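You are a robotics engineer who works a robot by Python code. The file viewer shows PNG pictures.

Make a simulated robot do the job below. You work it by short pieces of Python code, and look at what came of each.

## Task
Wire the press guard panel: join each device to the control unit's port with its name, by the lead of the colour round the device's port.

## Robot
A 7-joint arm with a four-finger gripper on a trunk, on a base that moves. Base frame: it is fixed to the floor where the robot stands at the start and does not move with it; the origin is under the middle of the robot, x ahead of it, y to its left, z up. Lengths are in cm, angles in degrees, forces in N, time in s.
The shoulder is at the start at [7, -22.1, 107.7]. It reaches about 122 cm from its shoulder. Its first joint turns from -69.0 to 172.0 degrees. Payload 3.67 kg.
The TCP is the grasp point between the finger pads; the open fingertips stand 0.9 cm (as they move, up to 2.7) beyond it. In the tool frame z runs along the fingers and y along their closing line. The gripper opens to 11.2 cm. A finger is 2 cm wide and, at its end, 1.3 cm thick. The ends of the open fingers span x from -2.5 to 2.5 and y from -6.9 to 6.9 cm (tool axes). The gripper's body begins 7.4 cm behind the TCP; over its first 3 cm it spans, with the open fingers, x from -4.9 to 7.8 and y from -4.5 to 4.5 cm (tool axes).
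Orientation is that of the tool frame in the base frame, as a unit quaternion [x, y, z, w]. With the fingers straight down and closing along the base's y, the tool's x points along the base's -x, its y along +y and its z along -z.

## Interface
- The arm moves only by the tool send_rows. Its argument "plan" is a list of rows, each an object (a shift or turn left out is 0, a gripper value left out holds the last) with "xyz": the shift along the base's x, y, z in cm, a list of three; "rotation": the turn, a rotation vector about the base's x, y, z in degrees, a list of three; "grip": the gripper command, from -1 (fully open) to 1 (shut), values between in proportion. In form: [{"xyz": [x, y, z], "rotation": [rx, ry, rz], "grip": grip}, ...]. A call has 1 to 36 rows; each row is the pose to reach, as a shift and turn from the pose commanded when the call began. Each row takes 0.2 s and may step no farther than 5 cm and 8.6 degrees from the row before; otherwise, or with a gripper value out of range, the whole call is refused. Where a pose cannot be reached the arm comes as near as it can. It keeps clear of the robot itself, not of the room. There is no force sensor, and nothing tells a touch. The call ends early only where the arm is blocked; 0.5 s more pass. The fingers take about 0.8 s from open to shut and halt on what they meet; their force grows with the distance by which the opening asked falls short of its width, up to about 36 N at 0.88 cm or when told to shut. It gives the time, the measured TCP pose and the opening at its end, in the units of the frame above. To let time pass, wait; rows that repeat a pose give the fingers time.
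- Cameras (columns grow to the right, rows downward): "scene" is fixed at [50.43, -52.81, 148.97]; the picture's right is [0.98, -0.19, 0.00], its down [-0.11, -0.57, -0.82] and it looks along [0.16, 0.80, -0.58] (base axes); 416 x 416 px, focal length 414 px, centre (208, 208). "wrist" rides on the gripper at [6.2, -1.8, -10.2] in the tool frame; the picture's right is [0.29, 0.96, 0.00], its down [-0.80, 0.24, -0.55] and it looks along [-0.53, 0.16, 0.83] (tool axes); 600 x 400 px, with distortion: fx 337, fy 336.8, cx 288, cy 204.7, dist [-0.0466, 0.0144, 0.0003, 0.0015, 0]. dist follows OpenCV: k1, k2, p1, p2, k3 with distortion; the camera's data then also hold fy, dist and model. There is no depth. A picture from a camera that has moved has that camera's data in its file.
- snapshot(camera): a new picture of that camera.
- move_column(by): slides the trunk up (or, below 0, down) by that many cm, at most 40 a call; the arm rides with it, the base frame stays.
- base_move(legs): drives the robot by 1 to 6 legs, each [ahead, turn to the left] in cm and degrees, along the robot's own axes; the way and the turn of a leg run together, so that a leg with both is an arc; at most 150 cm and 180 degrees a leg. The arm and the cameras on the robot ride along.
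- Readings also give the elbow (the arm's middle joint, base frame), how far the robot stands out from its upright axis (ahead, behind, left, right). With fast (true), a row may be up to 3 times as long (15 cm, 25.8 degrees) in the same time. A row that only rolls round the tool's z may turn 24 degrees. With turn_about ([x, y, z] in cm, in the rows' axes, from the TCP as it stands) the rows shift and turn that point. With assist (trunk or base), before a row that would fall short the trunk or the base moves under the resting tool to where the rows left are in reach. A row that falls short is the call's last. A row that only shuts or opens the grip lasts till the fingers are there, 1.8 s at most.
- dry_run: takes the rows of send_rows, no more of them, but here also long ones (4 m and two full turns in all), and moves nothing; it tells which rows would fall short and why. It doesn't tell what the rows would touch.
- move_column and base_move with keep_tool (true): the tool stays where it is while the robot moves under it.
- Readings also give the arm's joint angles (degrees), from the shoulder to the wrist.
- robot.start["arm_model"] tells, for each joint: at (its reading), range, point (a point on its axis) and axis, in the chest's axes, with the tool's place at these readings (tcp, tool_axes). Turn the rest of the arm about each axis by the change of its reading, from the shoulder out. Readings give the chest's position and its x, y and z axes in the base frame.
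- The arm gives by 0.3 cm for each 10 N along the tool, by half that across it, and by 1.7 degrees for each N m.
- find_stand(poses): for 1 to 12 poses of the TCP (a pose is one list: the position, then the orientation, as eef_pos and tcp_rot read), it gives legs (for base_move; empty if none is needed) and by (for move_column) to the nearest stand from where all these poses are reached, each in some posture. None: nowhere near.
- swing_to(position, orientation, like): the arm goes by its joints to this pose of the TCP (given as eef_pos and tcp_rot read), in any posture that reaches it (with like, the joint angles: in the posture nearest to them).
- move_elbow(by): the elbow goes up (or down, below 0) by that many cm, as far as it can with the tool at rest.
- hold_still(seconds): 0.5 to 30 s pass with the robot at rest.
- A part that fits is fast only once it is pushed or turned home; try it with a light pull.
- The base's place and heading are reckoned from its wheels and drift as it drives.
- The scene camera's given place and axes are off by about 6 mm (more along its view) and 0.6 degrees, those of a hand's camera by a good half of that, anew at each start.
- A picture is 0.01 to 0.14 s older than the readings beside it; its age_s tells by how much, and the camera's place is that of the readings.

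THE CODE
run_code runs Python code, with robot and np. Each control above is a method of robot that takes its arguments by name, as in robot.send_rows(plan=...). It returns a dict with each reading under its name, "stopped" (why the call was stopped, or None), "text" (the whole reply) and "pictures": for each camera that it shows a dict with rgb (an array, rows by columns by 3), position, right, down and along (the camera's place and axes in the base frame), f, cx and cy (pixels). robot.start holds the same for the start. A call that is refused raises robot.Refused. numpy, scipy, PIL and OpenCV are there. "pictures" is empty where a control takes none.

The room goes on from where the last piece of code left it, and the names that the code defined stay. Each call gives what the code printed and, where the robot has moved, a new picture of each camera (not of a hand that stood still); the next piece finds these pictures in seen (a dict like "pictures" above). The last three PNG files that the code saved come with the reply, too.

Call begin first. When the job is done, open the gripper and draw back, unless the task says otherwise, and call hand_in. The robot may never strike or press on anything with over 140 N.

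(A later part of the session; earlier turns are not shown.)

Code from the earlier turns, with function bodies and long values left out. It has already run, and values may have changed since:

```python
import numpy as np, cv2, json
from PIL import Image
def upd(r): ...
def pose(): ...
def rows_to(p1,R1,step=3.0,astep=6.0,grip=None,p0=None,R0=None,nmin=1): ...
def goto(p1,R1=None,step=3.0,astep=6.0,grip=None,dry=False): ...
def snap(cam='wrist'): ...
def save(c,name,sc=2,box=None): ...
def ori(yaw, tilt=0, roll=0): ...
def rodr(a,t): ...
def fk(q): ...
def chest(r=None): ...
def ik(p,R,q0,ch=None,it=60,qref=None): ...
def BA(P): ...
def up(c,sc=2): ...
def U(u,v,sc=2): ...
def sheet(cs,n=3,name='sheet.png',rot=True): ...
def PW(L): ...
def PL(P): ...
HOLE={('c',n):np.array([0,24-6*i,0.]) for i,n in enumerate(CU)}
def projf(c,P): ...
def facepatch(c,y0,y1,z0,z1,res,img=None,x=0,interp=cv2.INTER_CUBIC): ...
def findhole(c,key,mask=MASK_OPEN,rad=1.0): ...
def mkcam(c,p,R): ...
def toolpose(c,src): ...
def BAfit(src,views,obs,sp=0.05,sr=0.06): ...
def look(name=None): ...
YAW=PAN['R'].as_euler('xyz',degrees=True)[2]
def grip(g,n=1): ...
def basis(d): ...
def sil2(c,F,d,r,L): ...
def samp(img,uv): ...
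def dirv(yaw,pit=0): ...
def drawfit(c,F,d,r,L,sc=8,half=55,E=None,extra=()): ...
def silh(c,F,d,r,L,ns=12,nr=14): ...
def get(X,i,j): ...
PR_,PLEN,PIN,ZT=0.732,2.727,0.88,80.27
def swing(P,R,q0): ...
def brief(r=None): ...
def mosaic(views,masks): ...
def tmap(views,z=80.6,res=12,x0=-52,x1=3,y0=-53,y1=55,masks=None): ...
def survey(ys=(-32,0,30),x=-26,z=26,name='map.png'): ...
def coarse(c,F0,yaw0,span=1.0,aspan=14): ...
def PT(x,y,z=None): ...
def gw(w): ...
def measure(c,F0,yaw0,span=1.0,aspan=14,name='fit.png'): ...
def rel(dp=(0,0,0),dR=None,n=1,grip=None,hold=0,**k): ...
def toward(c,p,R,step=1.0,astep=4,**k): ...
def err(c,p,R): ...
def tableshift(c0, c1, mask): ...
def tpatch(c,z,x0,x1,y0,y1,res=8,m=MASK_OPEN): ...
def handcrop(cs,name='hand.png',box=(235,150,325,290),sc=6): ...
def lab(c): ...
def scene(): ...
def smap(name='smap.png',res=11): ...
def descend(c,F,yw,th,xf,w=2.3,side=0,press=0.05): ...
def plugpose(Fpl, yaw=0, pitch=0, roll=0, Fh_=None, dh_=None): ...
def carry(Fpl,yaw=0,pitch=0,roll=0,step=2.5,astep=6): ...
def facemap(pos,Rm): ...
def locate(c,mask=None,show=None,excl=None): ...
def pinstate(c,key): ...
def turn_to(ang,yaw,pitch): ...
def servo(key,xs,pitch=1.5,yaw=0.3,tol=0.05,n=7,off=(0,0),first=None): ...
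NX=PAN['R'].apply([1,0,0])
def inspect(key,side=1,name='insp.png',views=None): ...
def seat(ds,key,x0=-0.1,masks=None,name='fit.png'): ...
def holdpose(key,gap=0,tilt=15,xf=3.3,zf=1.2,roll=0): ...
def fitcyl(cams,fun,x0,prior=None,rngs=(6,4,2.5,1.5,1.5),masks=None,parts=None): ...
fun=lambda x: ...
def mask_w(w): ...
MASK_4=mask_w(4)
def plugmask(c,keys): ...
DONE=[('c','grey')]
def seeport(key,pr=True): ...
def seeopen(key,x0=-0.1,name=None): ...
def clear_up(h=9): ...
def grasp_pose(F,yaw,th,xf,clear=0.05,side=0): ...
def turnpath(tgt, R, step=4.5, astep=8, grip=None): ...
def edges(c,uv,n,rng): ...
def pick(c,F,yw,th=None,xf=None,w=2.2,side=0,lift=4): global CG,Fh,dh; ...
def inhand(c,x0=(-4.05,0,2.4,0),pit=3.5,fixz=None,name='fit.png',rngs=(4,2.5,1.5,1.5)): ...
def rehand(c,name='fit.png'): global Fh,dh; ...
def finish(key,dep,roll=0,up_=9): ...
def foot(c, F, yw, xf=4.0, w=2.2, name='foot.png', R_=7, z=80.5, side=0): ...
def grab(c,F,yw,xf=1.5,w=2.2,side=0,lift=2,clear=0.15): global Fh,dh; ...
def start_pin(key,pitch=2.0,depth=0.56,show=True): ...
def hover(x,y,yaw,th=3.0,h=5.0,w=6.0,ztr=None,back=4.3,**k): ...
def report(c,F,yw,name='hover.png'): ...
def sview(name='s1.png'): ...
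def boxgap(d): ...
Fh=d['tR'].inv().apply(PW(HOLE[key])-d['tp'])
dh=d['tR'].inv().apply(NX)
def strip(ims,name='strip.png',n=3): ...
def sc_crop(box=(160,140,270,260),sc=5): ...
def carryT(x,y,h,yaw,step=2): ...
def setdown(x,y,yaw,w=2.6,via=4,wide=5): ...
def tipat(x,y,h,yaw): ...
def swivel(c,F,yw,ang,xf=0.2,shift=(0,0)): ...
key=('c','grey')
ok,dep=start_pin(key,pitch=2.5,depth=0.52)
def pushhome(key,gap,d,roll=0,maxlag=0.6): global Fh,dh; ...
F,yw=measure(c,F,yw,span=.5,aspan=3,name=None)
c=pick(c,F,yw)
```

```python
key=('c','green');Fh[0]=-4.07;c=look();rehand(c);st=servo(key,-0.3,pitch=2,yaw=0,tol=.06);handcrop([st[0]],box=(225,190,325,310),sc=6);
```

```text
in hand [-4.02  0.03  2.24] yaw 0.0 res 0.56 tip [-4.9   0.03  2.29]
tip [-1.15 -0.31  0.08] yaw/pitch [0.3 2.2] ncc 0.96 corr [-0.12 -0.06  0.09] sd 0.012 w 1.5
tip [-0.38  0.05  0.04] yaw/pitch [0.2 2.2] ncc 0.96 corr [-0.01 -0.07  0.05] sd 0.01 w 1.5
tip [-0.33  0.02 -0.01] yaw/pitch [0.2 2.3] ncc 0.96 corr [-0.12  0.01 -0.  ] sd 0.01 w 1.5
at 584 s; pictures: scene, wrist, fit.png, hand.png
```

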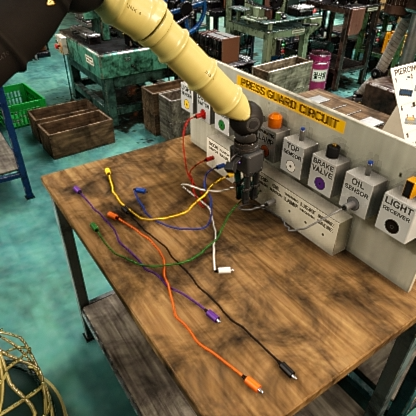

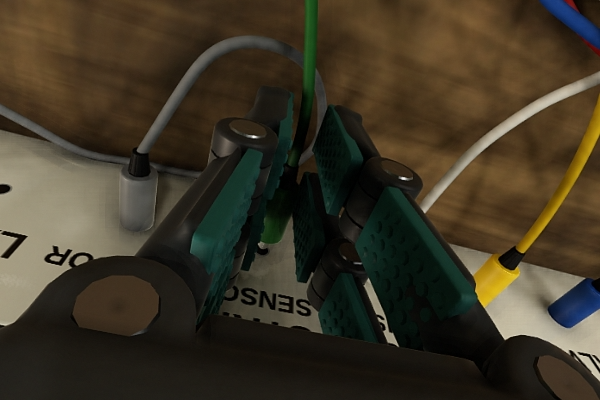

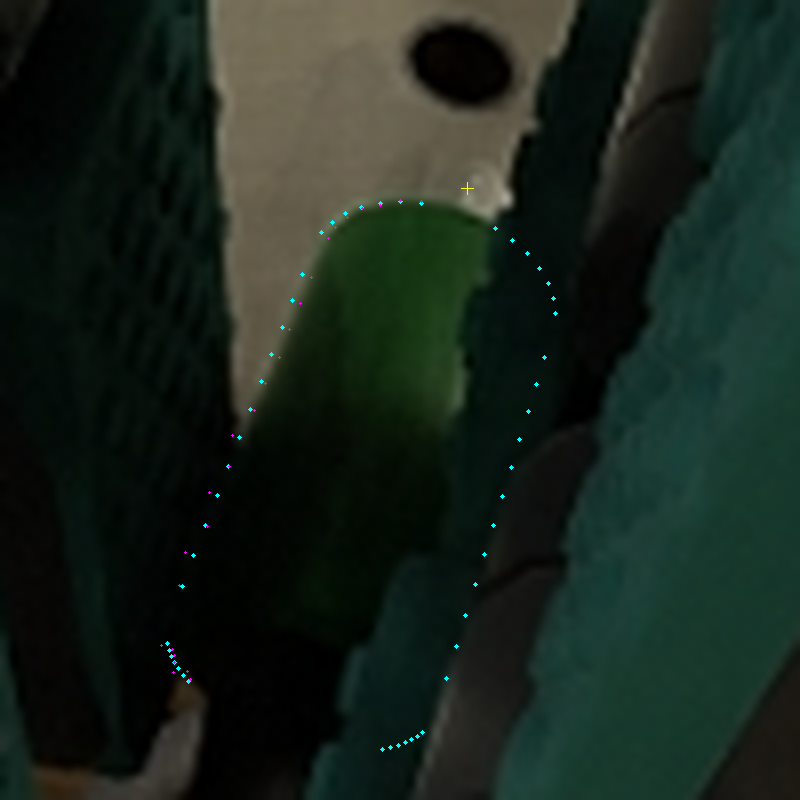

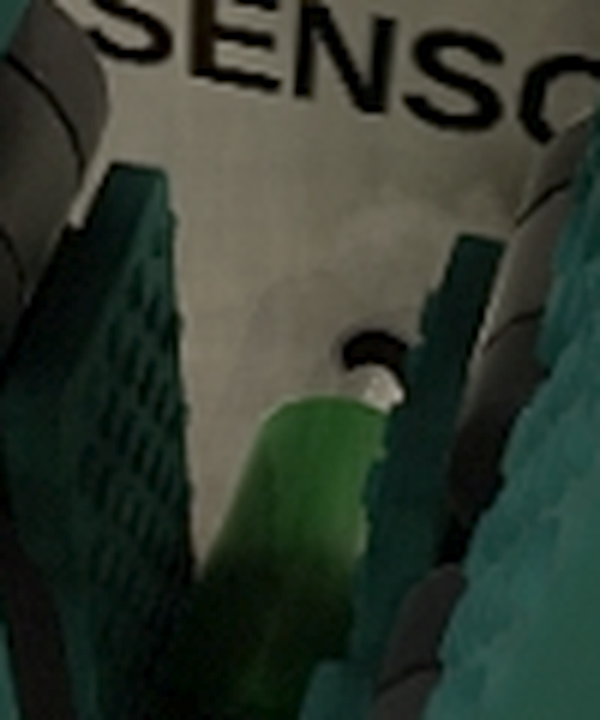

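```python
ok,dep=start_pin(key,pitch=2.0,depth=0.58)
if ok:
    d,x=finish(key,dep);clear_up();brief()
    goto(PW((-20,-10,14)),ori(YAW-10,0),grip=gw(6));c,F,yw=hover(-24.3,-18,-28,th=0,back=2.5,h=6,span=1.5,aspan=21)
```

```text
in hand [-4.02  0.03  2.24] yaw 0.0 res 0.61 tip [-4.9   0.03  2.29]
tip [-0.33  0.02 -0.01] yaw/pitch [0.2 2.3] ncc 0.96 corr [-0.12  0.01 -0.  ] sd 0.01 w 1.5
  cmd 0.2 tip [ 0.09  0.02 -0.1 ] [0.4 2. ]
  cmd 0.5 tip [ 0.33  0.02 -0.09] [0.5 2. ]
  cmd 0.7 tip [ 0.45  0.02 -0.09] [0.3 1.7]
  cmd 0.83 tip [ 0.5   0.02 -0.09] [0.3 1.7]
  cmd 0.95 tip [ 0.62  0.01 -0.09] [0.3 1.7]
box 0.27
in hand [-4.03  0.03  2.24] yaw -0.0 res 0.61 tip [-4.91  0.03  2.29]
depth 0.64
seat ('c', 'green') gap 0.39 yaw,pitch [ 0.8 -1.2] yz [-0.03 -0.01] res 0.18
held [-3.36  0.01  1.1 ] w 1.44
  cmd 1.18 tip [ 0.75 -0.01  0.  ]
  cmd 1.31 tip [ 0.75 -0.    0.  ]
  cmd 1.44 tip [ 0.76 -0.01  0.  ]
light pull gave 0.009
seat ('c', 'green') gap 0.069 yaw,pitch [0.1 0.5] yz [-0.01  0.01] res 0.2
t 597.7 PL [-7.01 -0.01  9.58] w 3.96 J [134, -12, -9, 93, 28, -29, -16] elb [-48.   6.  64.] stop None
t 601.6 PL [-26.69 -16.73   3.72] w 5.98 J [137, -4, -18, 114, 32, -30, -10] elb [-48.  -2.  66.] stop None
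plug [-24.51 -18.22] yaw -28.9 res 0.13 score 22.6
at 602 s; pictures: scene, wrist, hand.png, seat.png, hover.png
```

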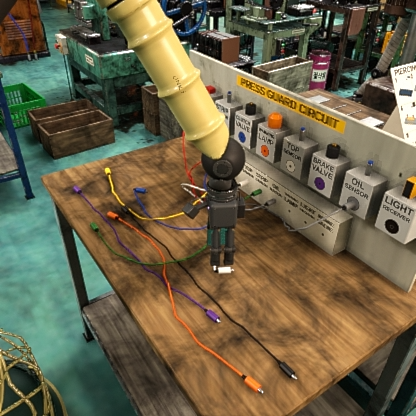

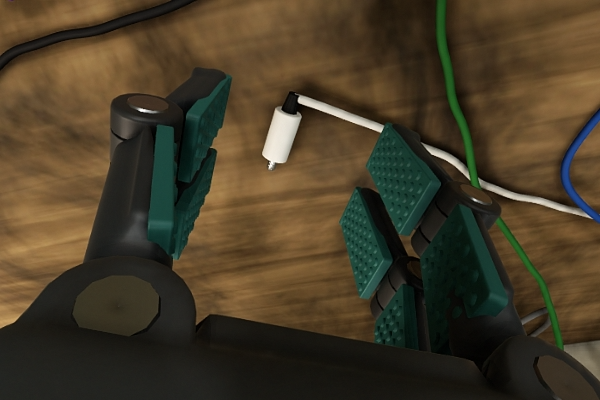

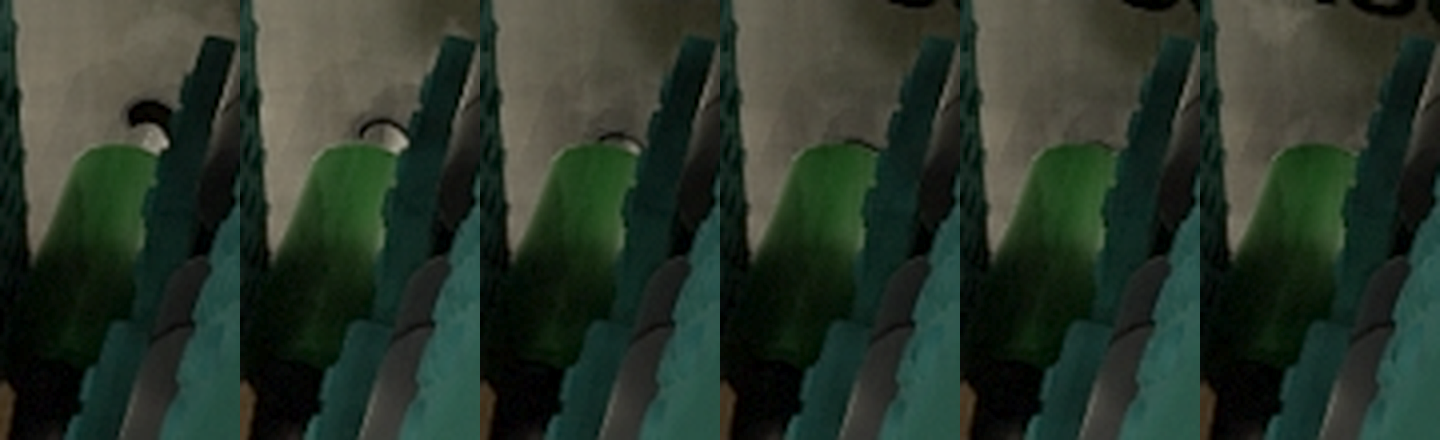

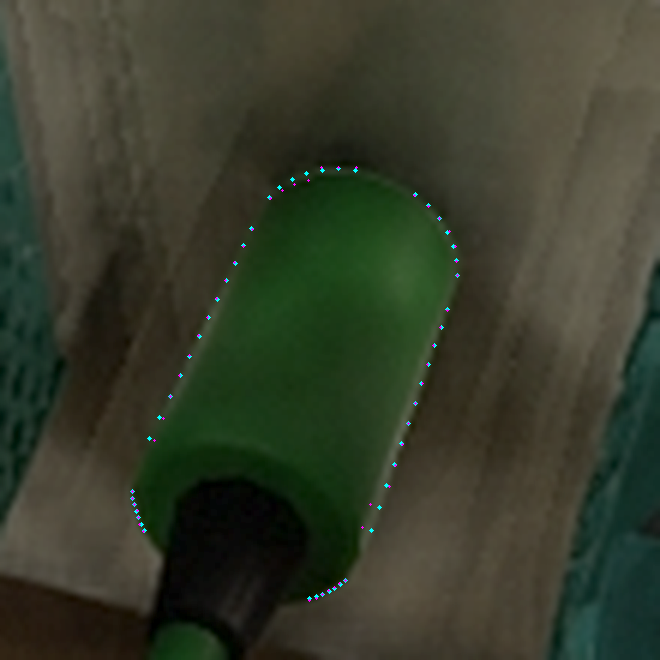

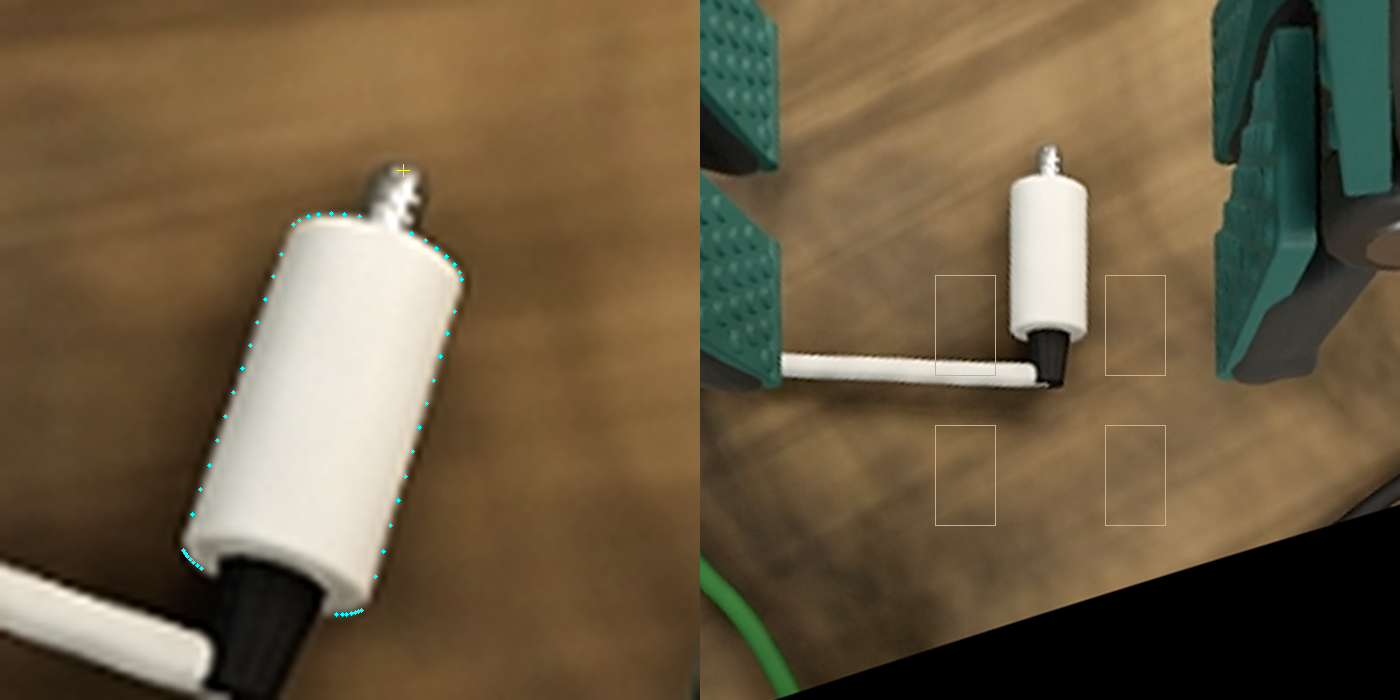

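```python
c0=smap(); sview(); brief()
```

```text
t 601.6 PL [-26.69 -16.73   3.72] w 5.98 J [137, -4, -18, 114, 32, -30, -10] elb [-48.  -2.  66.] stop None
at 602 s; pictures: smap.png, s1.png
```

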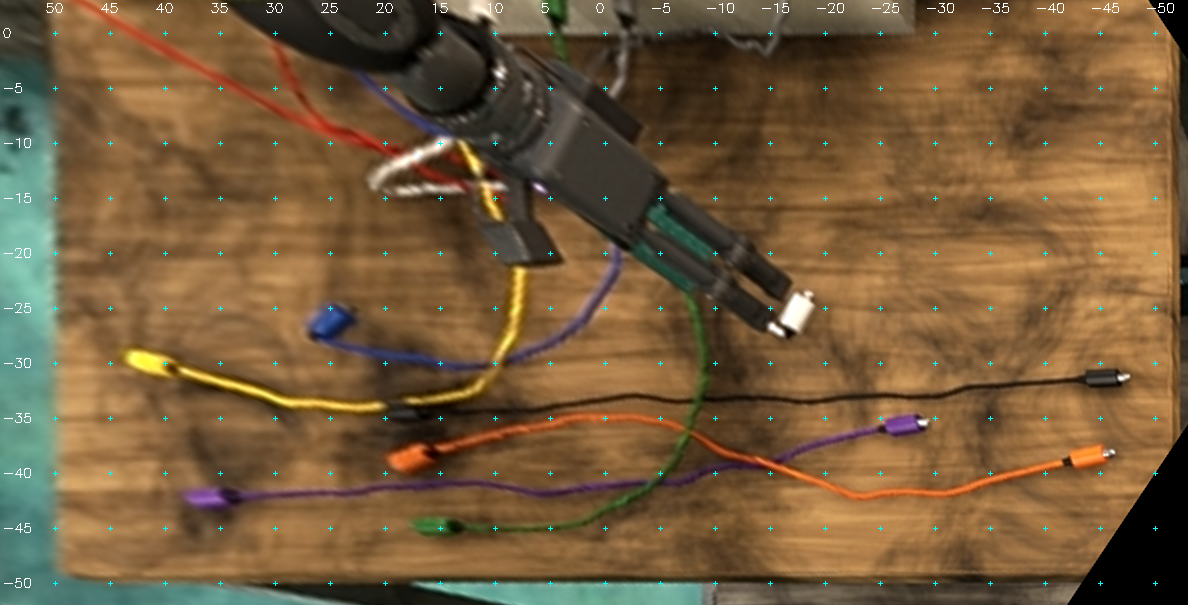

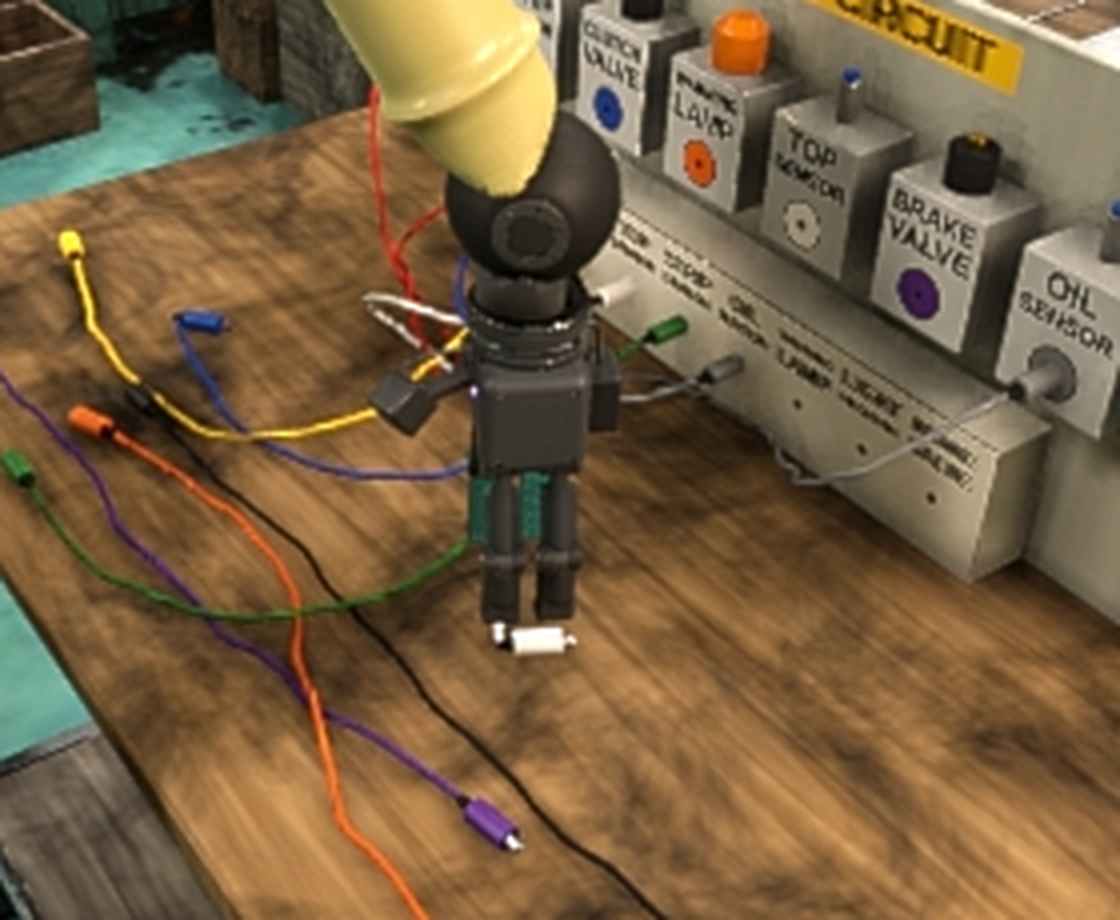

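```python
a=foot(c,F,yw,3.6,name=None); b=foot(c,F,yw,3.2,name=None); Image.fromarray(np.hstack([a,b])).save('foot.png'); up(c,2).save('w.png')
```

```text
at 602 s; pictures: foot.png, w.png
```

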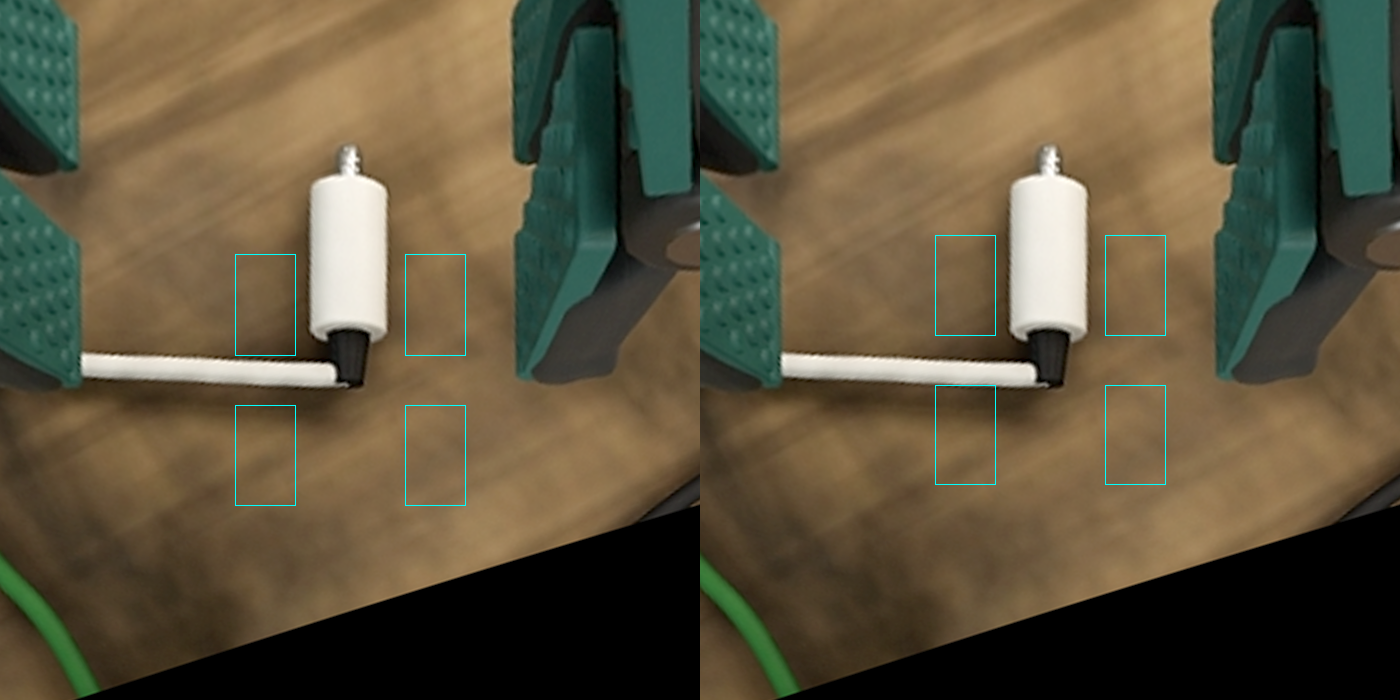

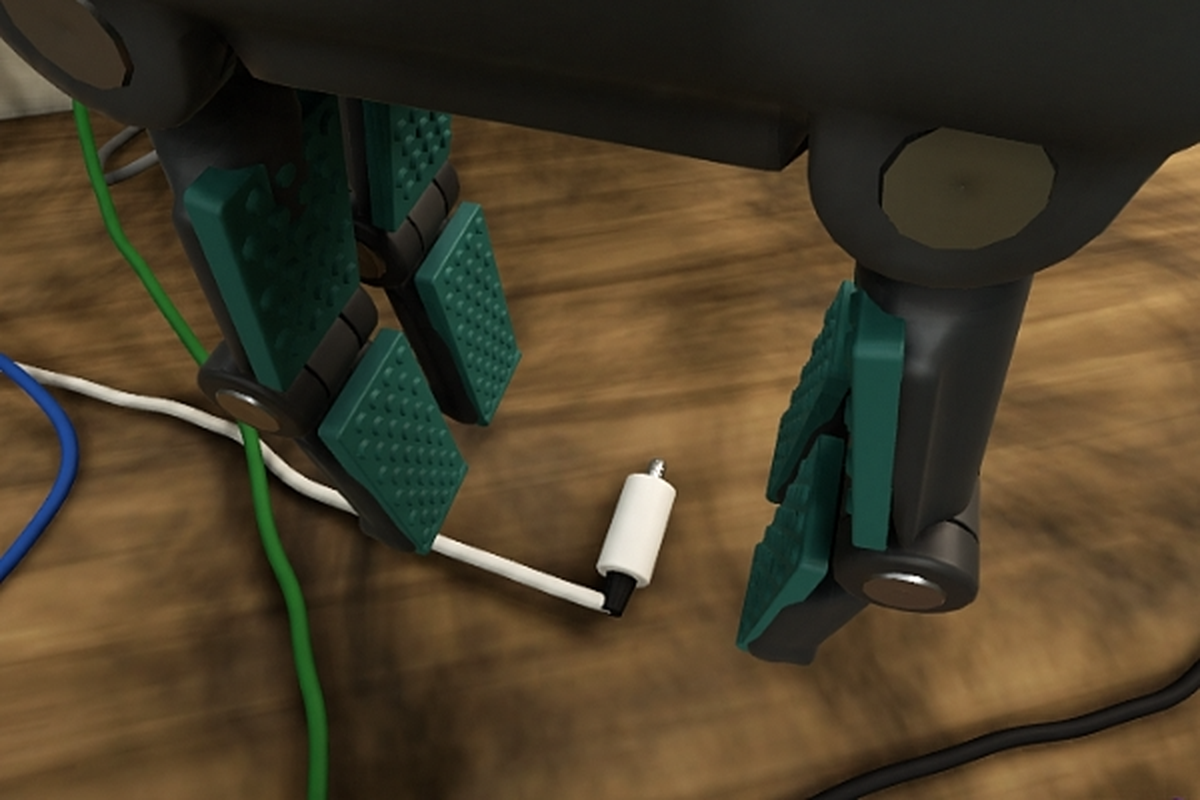

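```python
c,F,yw=swivel(c,F,yw,-62); brief()
```

```text
down [-0.03 -0.01  0.09] [-0.11  0.13  0.26]
closed w 1.53 [-0.07 -0.01  0.1 ] [-0.1   0.15  0.26]
plug [-27.58 -20.26] yaw -91.2 res 0.1 score 22.5
t 617.5 PL [-27.65 -16.65   3.91] w 4.94 J [134, -13, -25, 115, 51, -35, 38] elb [-48.   5.  64.] stop None
at 617 s; pictures: scene, wrist, w.png, hover.png
```

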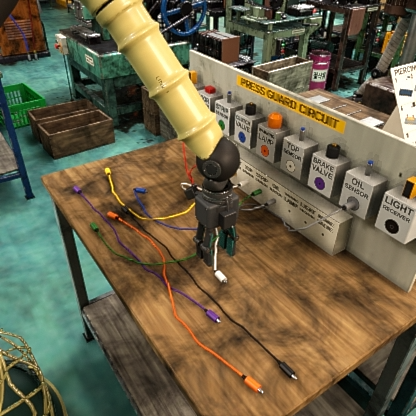

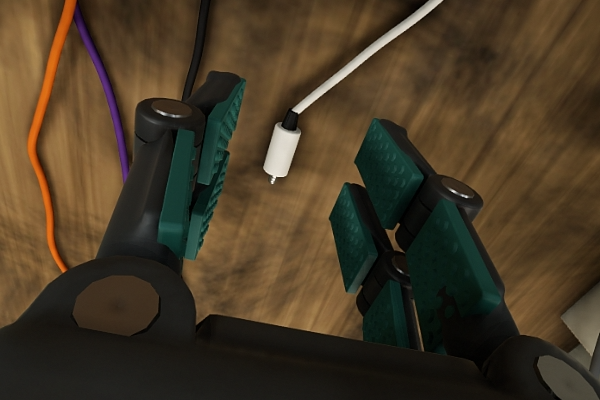

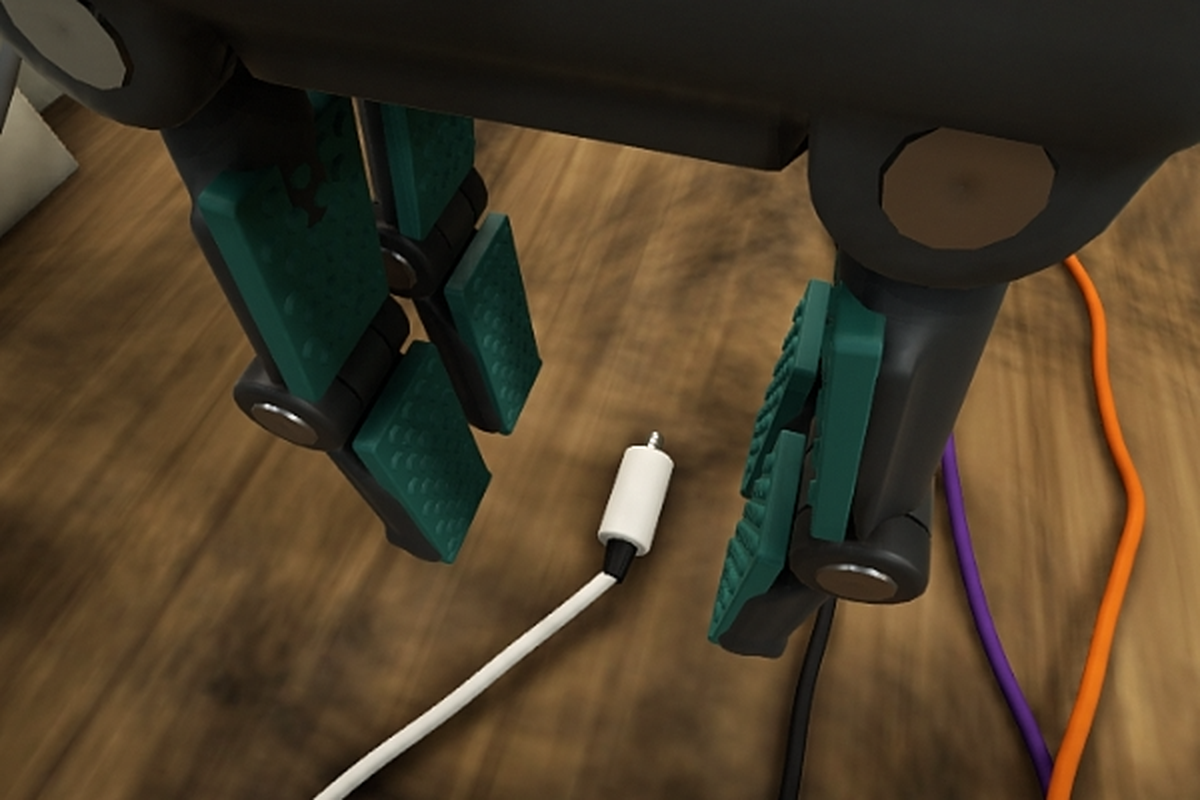

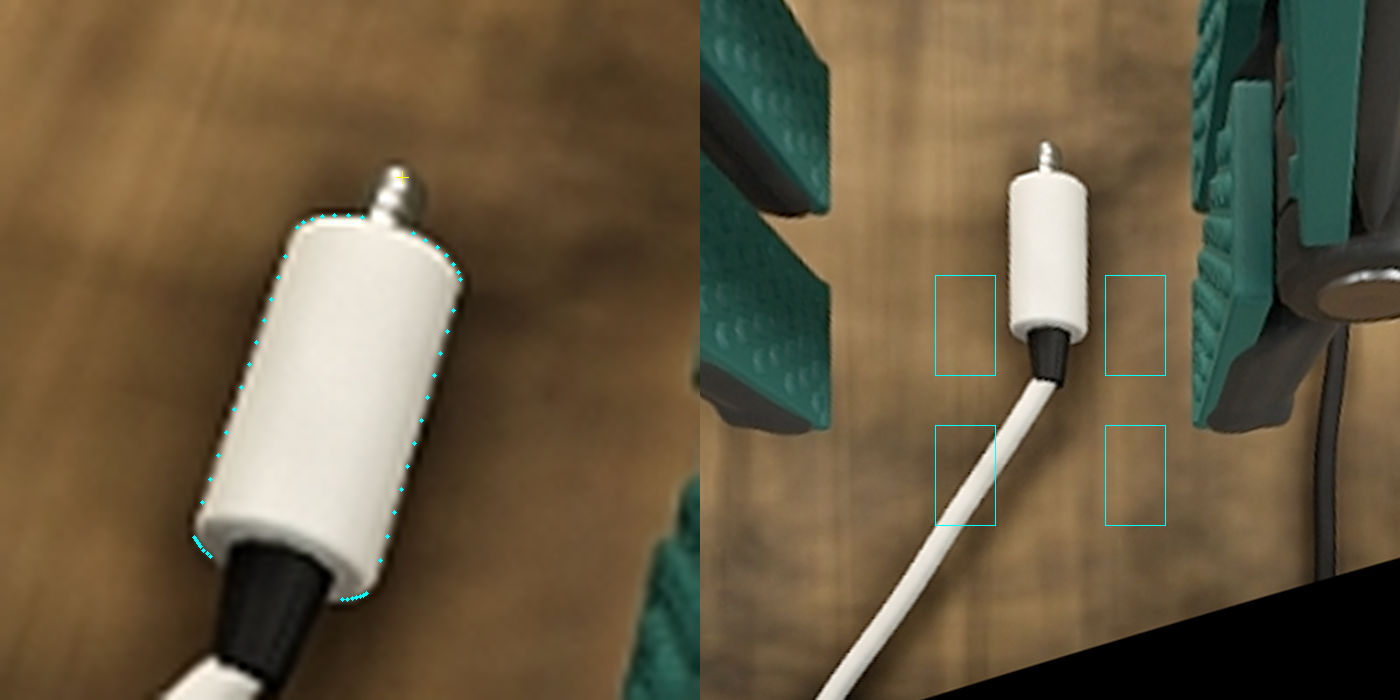

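```python
c,F,yw=swivel(c,F,yw,-28); brief()
```

```text
down [ 0.13 -0.02  0.08] [0.26 0.33 0.12]
closed w 1.56 [ 0.1  -0.01  0.09] [0.21 0.31 0.16]
plug [-29.09 -19.87] yaw -120.7 res 0.1 score 21.3
t 630.1 PL [-27.54 -16.69   4.11] w 4.95 J [134, -13, -25, 115, 50, -35, 67] elb [-48.   5.  64.] stop None
at 630 s; pictures: scene, wrist, w.png, hover.png
```

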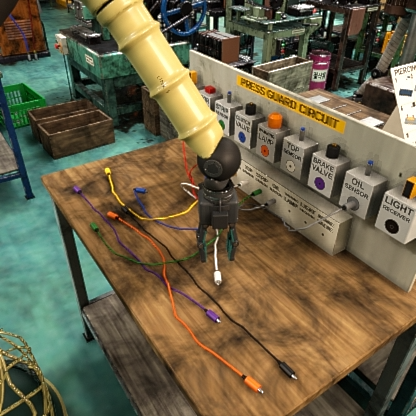

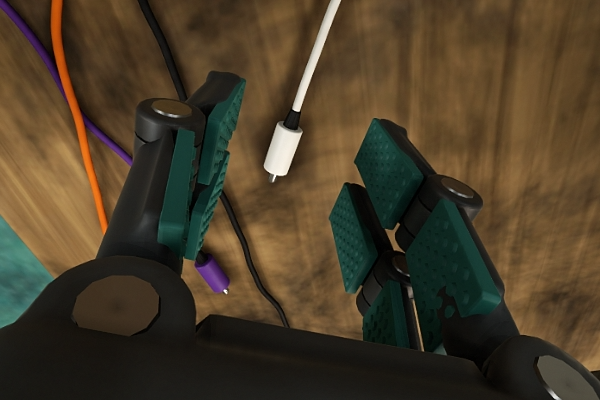

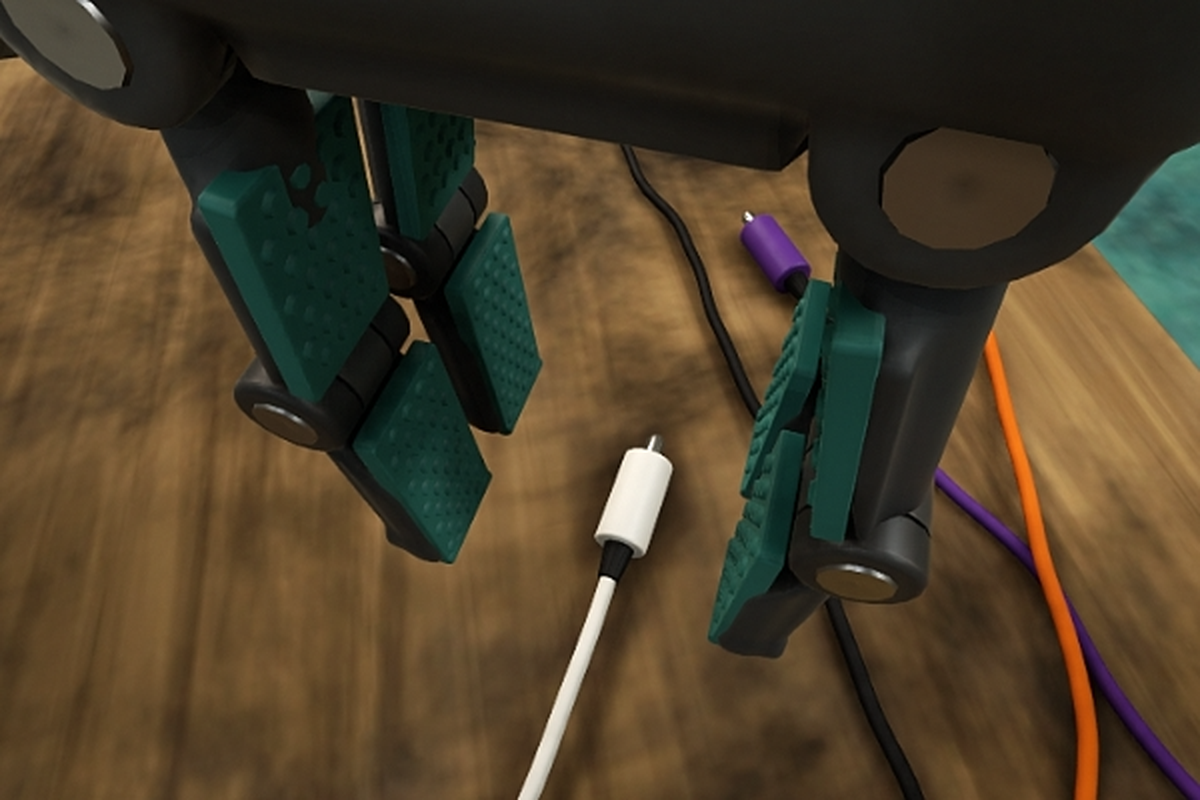

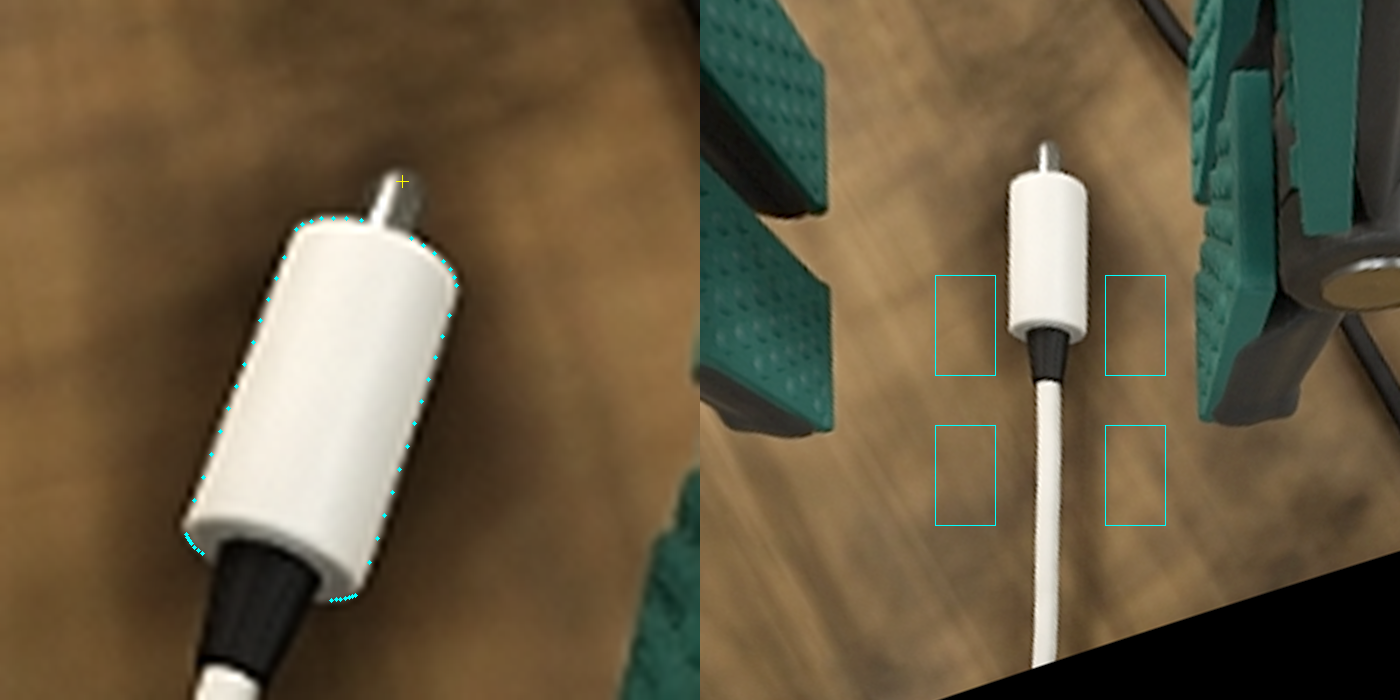

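```python
c=pick(c,F,yw,th=3,xf=4.0,w=2.2)
carry((-26,-21,1),-90,0); carry((-19,-20,2),-50,0); carry((-13,-16,4),-20,0); brief(); sview()
```

```text
above [-0.03 -0.01  0.3 ] [-0.2   0.34 -0.2 ]
down [ 0.07 -0.09 -0.04] [ 0.08 -0.45 -0.27]
closed w 1.51 [ 0.08  0.05 -0.11] [ 0.08 -0.37 -0.32]
w 1.51
in hand [-4.09  0.03  2.24] yaw -0.0 res 0.09 tip [-4.97  0.03  2.28]
t 640.8 PL [-16.82 -14.71   6.04] w 1.5 J [136, 3, -9, 101, 6, -32, 8] elb [-48.  -8.  65.] stop None
at 641 s; pictures: scene, wrist, hand.png, s1.png
```

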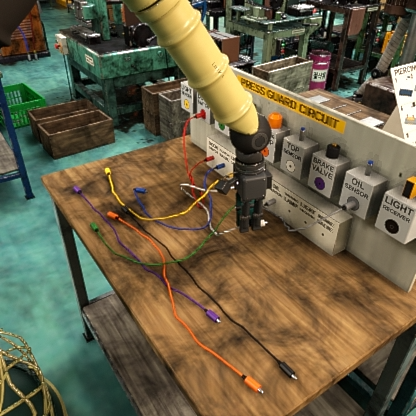

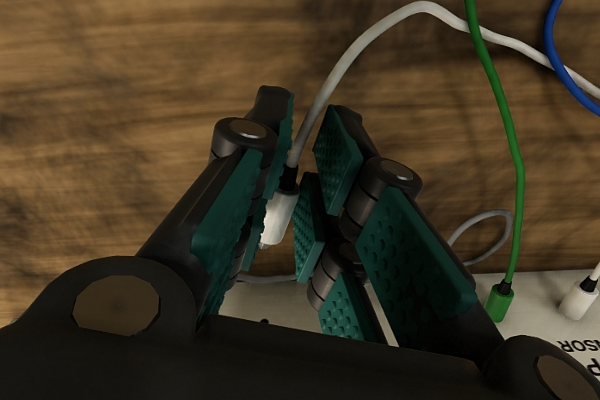

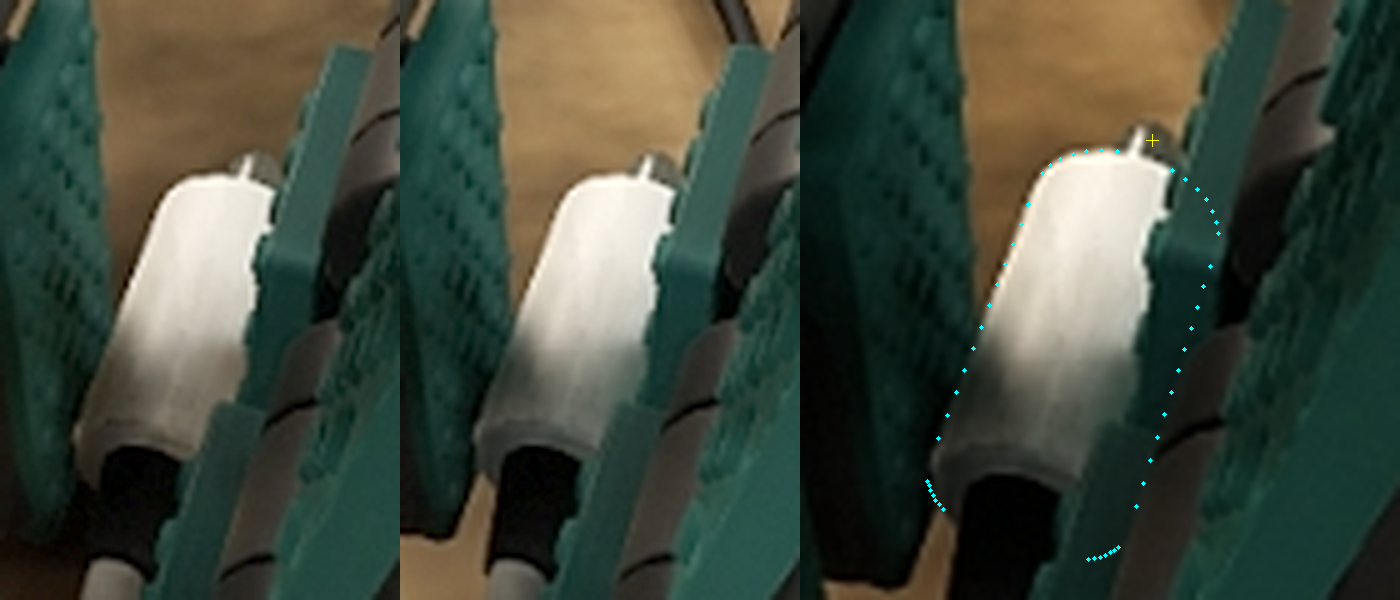

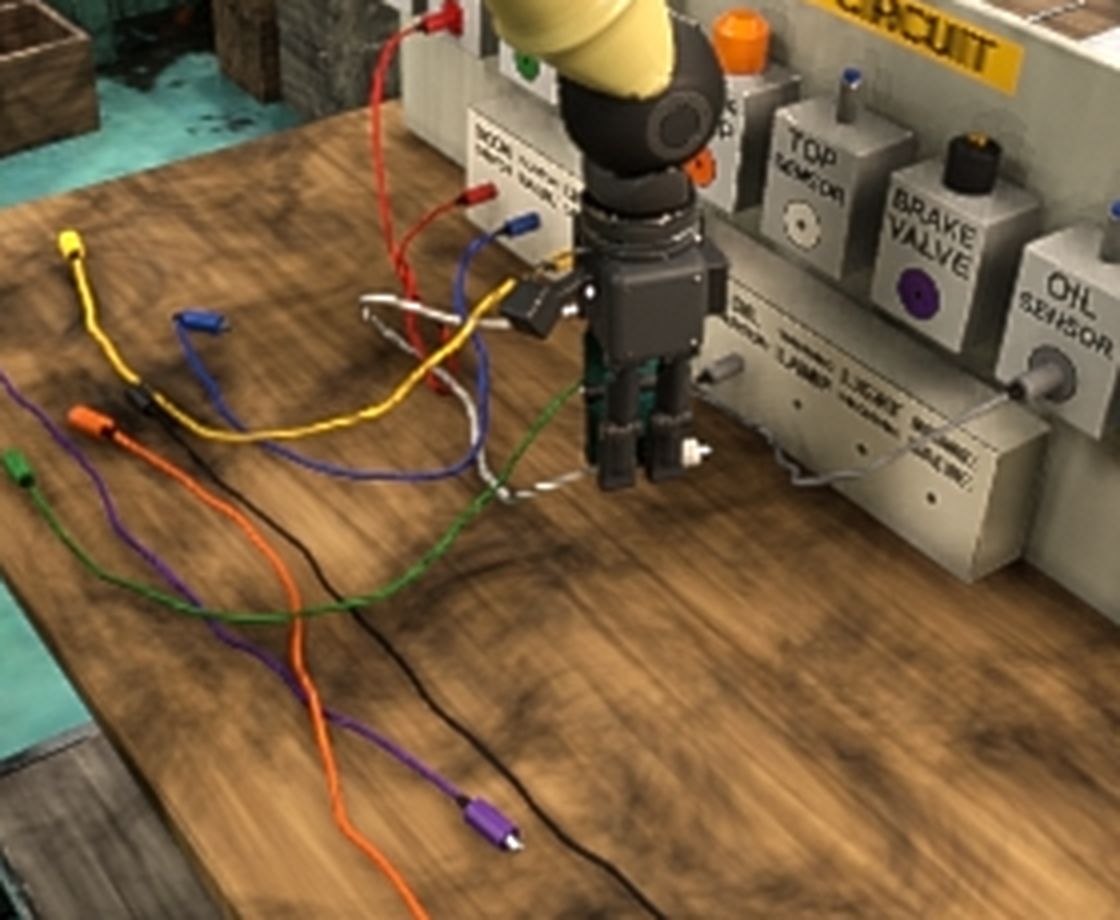

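```python
for key,roll in ((('c','orange'),25),(('c','purple'),-12)):
    p,R=plugpose(HOLE[key]+[-1,0,0],0,2,roll); r=goto(p,R,step=20,astep=30,dry=True); print(r['text'][:600])
    p,R=holdpose(key,0,roll=roll); r=goto(p,R,step=20,astep=30,dry=True); print(r['text'][:600])
```

```text
every row is in reach
every row is in reach
every row is in reach
every row is in reach
at 641 s; pictures: scene, wrist
```

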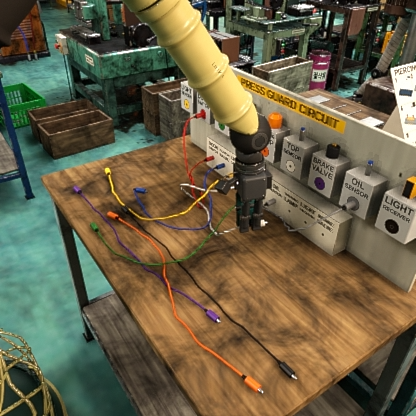

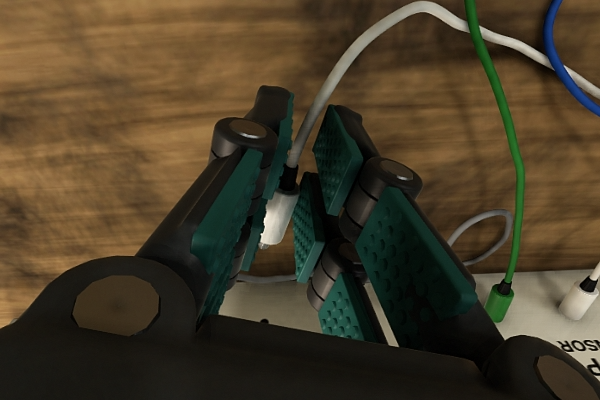

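```python
carry((-7,-13,8),-8,0); carry((-3,-10,12.9),0,0.5); brief(); sview(); c=look(); up(c,2).save('w.png')
```

```text
t 643.0 PL [-7.33 -9.77 14.77] w 1.5 J [135, 3, -3, 85, 0, -47, -2] elb [-47.  -8.  65.] stop None
at 643 s; pictures: scene, wrist, s1.png, w.png
```

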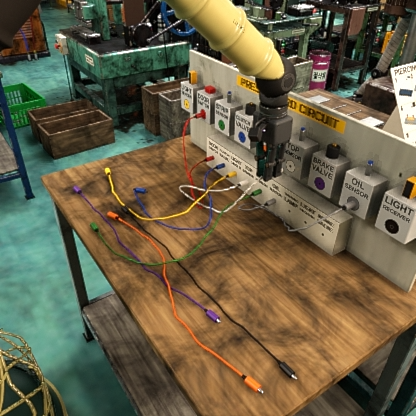

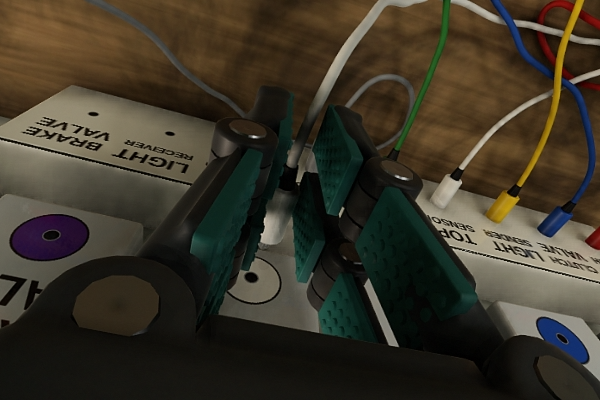

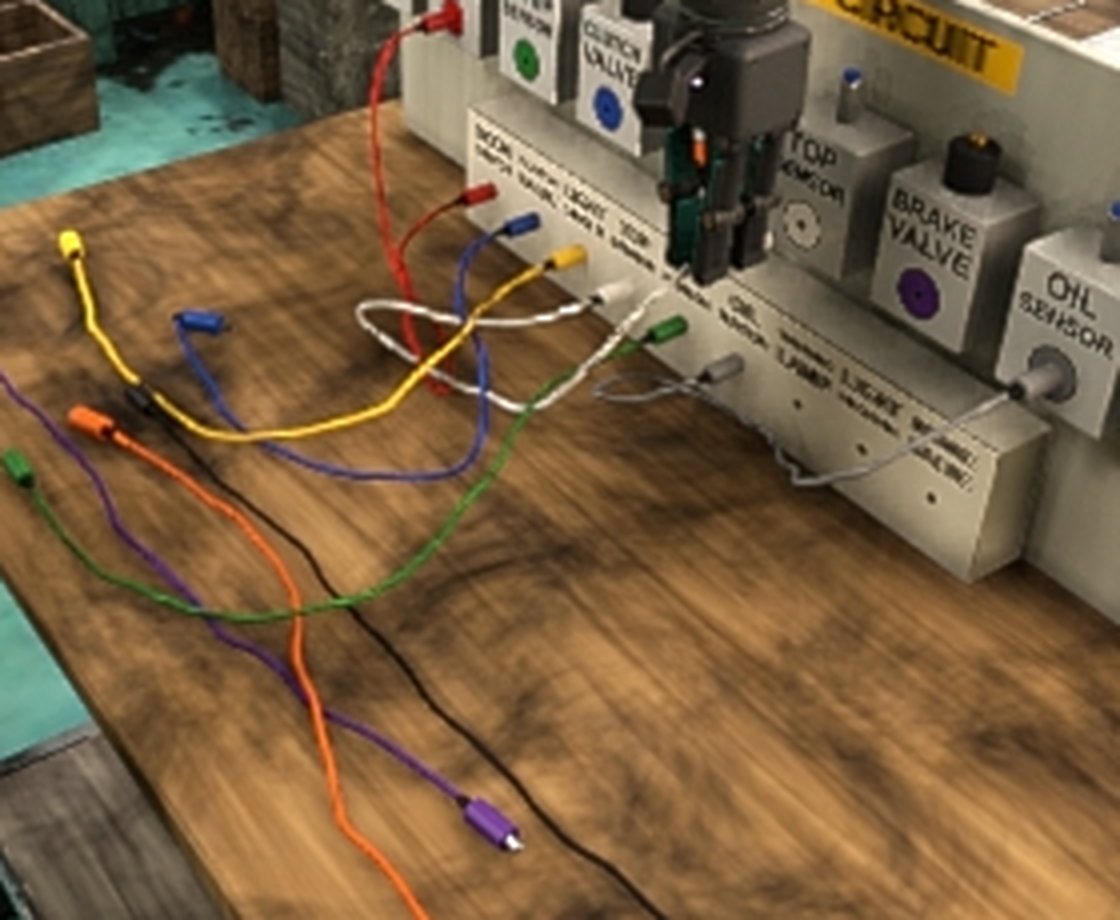

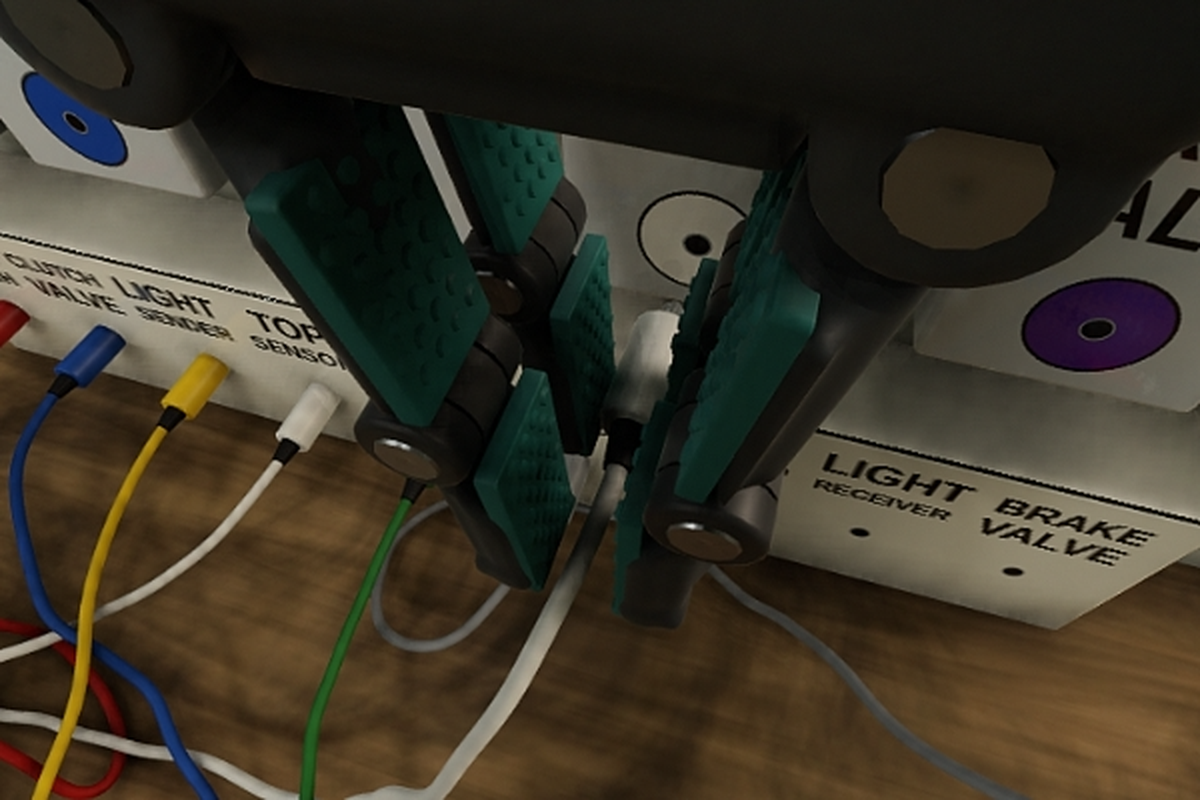

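```python
key=('d','white'); ok,dep=start_pin(key,pitch=0.5,depth=0.58); print(ok,dep)
if ok: d,x=finish(key,dep)
```

```text
in hand [-4.08  0.03  2.24] yaw -0.0 res 0.24 tip [-4.96  0.03  2.28]
tip [-2.35  0.07 -0.01] yaw/pitch [-0.3  0.1] ncc 0.97 corr [-0.09 -0.09  0.14] sd 0.008 w 1.5
tip [-0.22  0.05  0.07] yaw/pitch [-0.3  0.1] ncc 0.96 corr [-0.08  0.    0.04] sd 0.005 w 1.5
tip [-0.34 -0.01 -0.09] yaw/pitch [-0.3  0.1] ncc 0.96 corr [-0.15 -0.06  0.06] sd 0.005 w 1.5
tip [-0.3  -0.07 -0.04] yaw/pitch [-0.3  0.1] ncc 0.96 corr [-0.13 -0.02  0.09] sd 0.005 w 1.5
tip [-0.29  0.05  0.05] yaw/pitch [-0.3  0.1] ncc 0.96 corr [-0.1  -0.07  0.03] sd 0.005 w 1.5
tip [-0.27  0.03  0.01] yaw/pitch [-0.3  0.1] ncc 0.96 corr [-0.11 -0.06  0.04] sd 0.005 w 1.5
  cmd 0.2 tip [ 0.15 -0.    0.02] [-0.3 -0. ]
  cmd 0.5 tip [0.35 0.   0.02] [-0.4 -0. ]
  cmd 0.7 tip [0.42 0.   0.02] [-0.4 -0.2]
  cmd 0.83 tip [ 0.5  -0.    0.02] [-0.3 -0.3]
  cmd 0.95 tip [ 0.51 -0.    0.02] [-0.2 -0.3]
  cmd 1.07 tip [ 0.79 -0.01  0.01] [-0.3 -0.3]
box above
in hand [-4.07  0.03  2.24] yaw -0.0 res 0.35 tip [-4.95  0.03  2.28]
depth 0.78
True 0.7795843657523108
seat ('d', 'white') gap 0.123 yaw,pitch [ 0.1 -1.3] yz [-0.    0.01] res 0.12
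held [-3.33  0.01  1.22] w 1.46
  cmd 1.18 tip [ 0.86 -0.01 -0.  ]
  cmd 1.31 tip [ 0.86 -0.01 -0.  ]
light pull gave -0.0
seat ('d', 'white') gap 0.023 yaw,pitch [-0.  -1.8] yz [-0.  0.] res 0.19
at 660 s; pictures: scene, wrist, hand.png, seat.png
```

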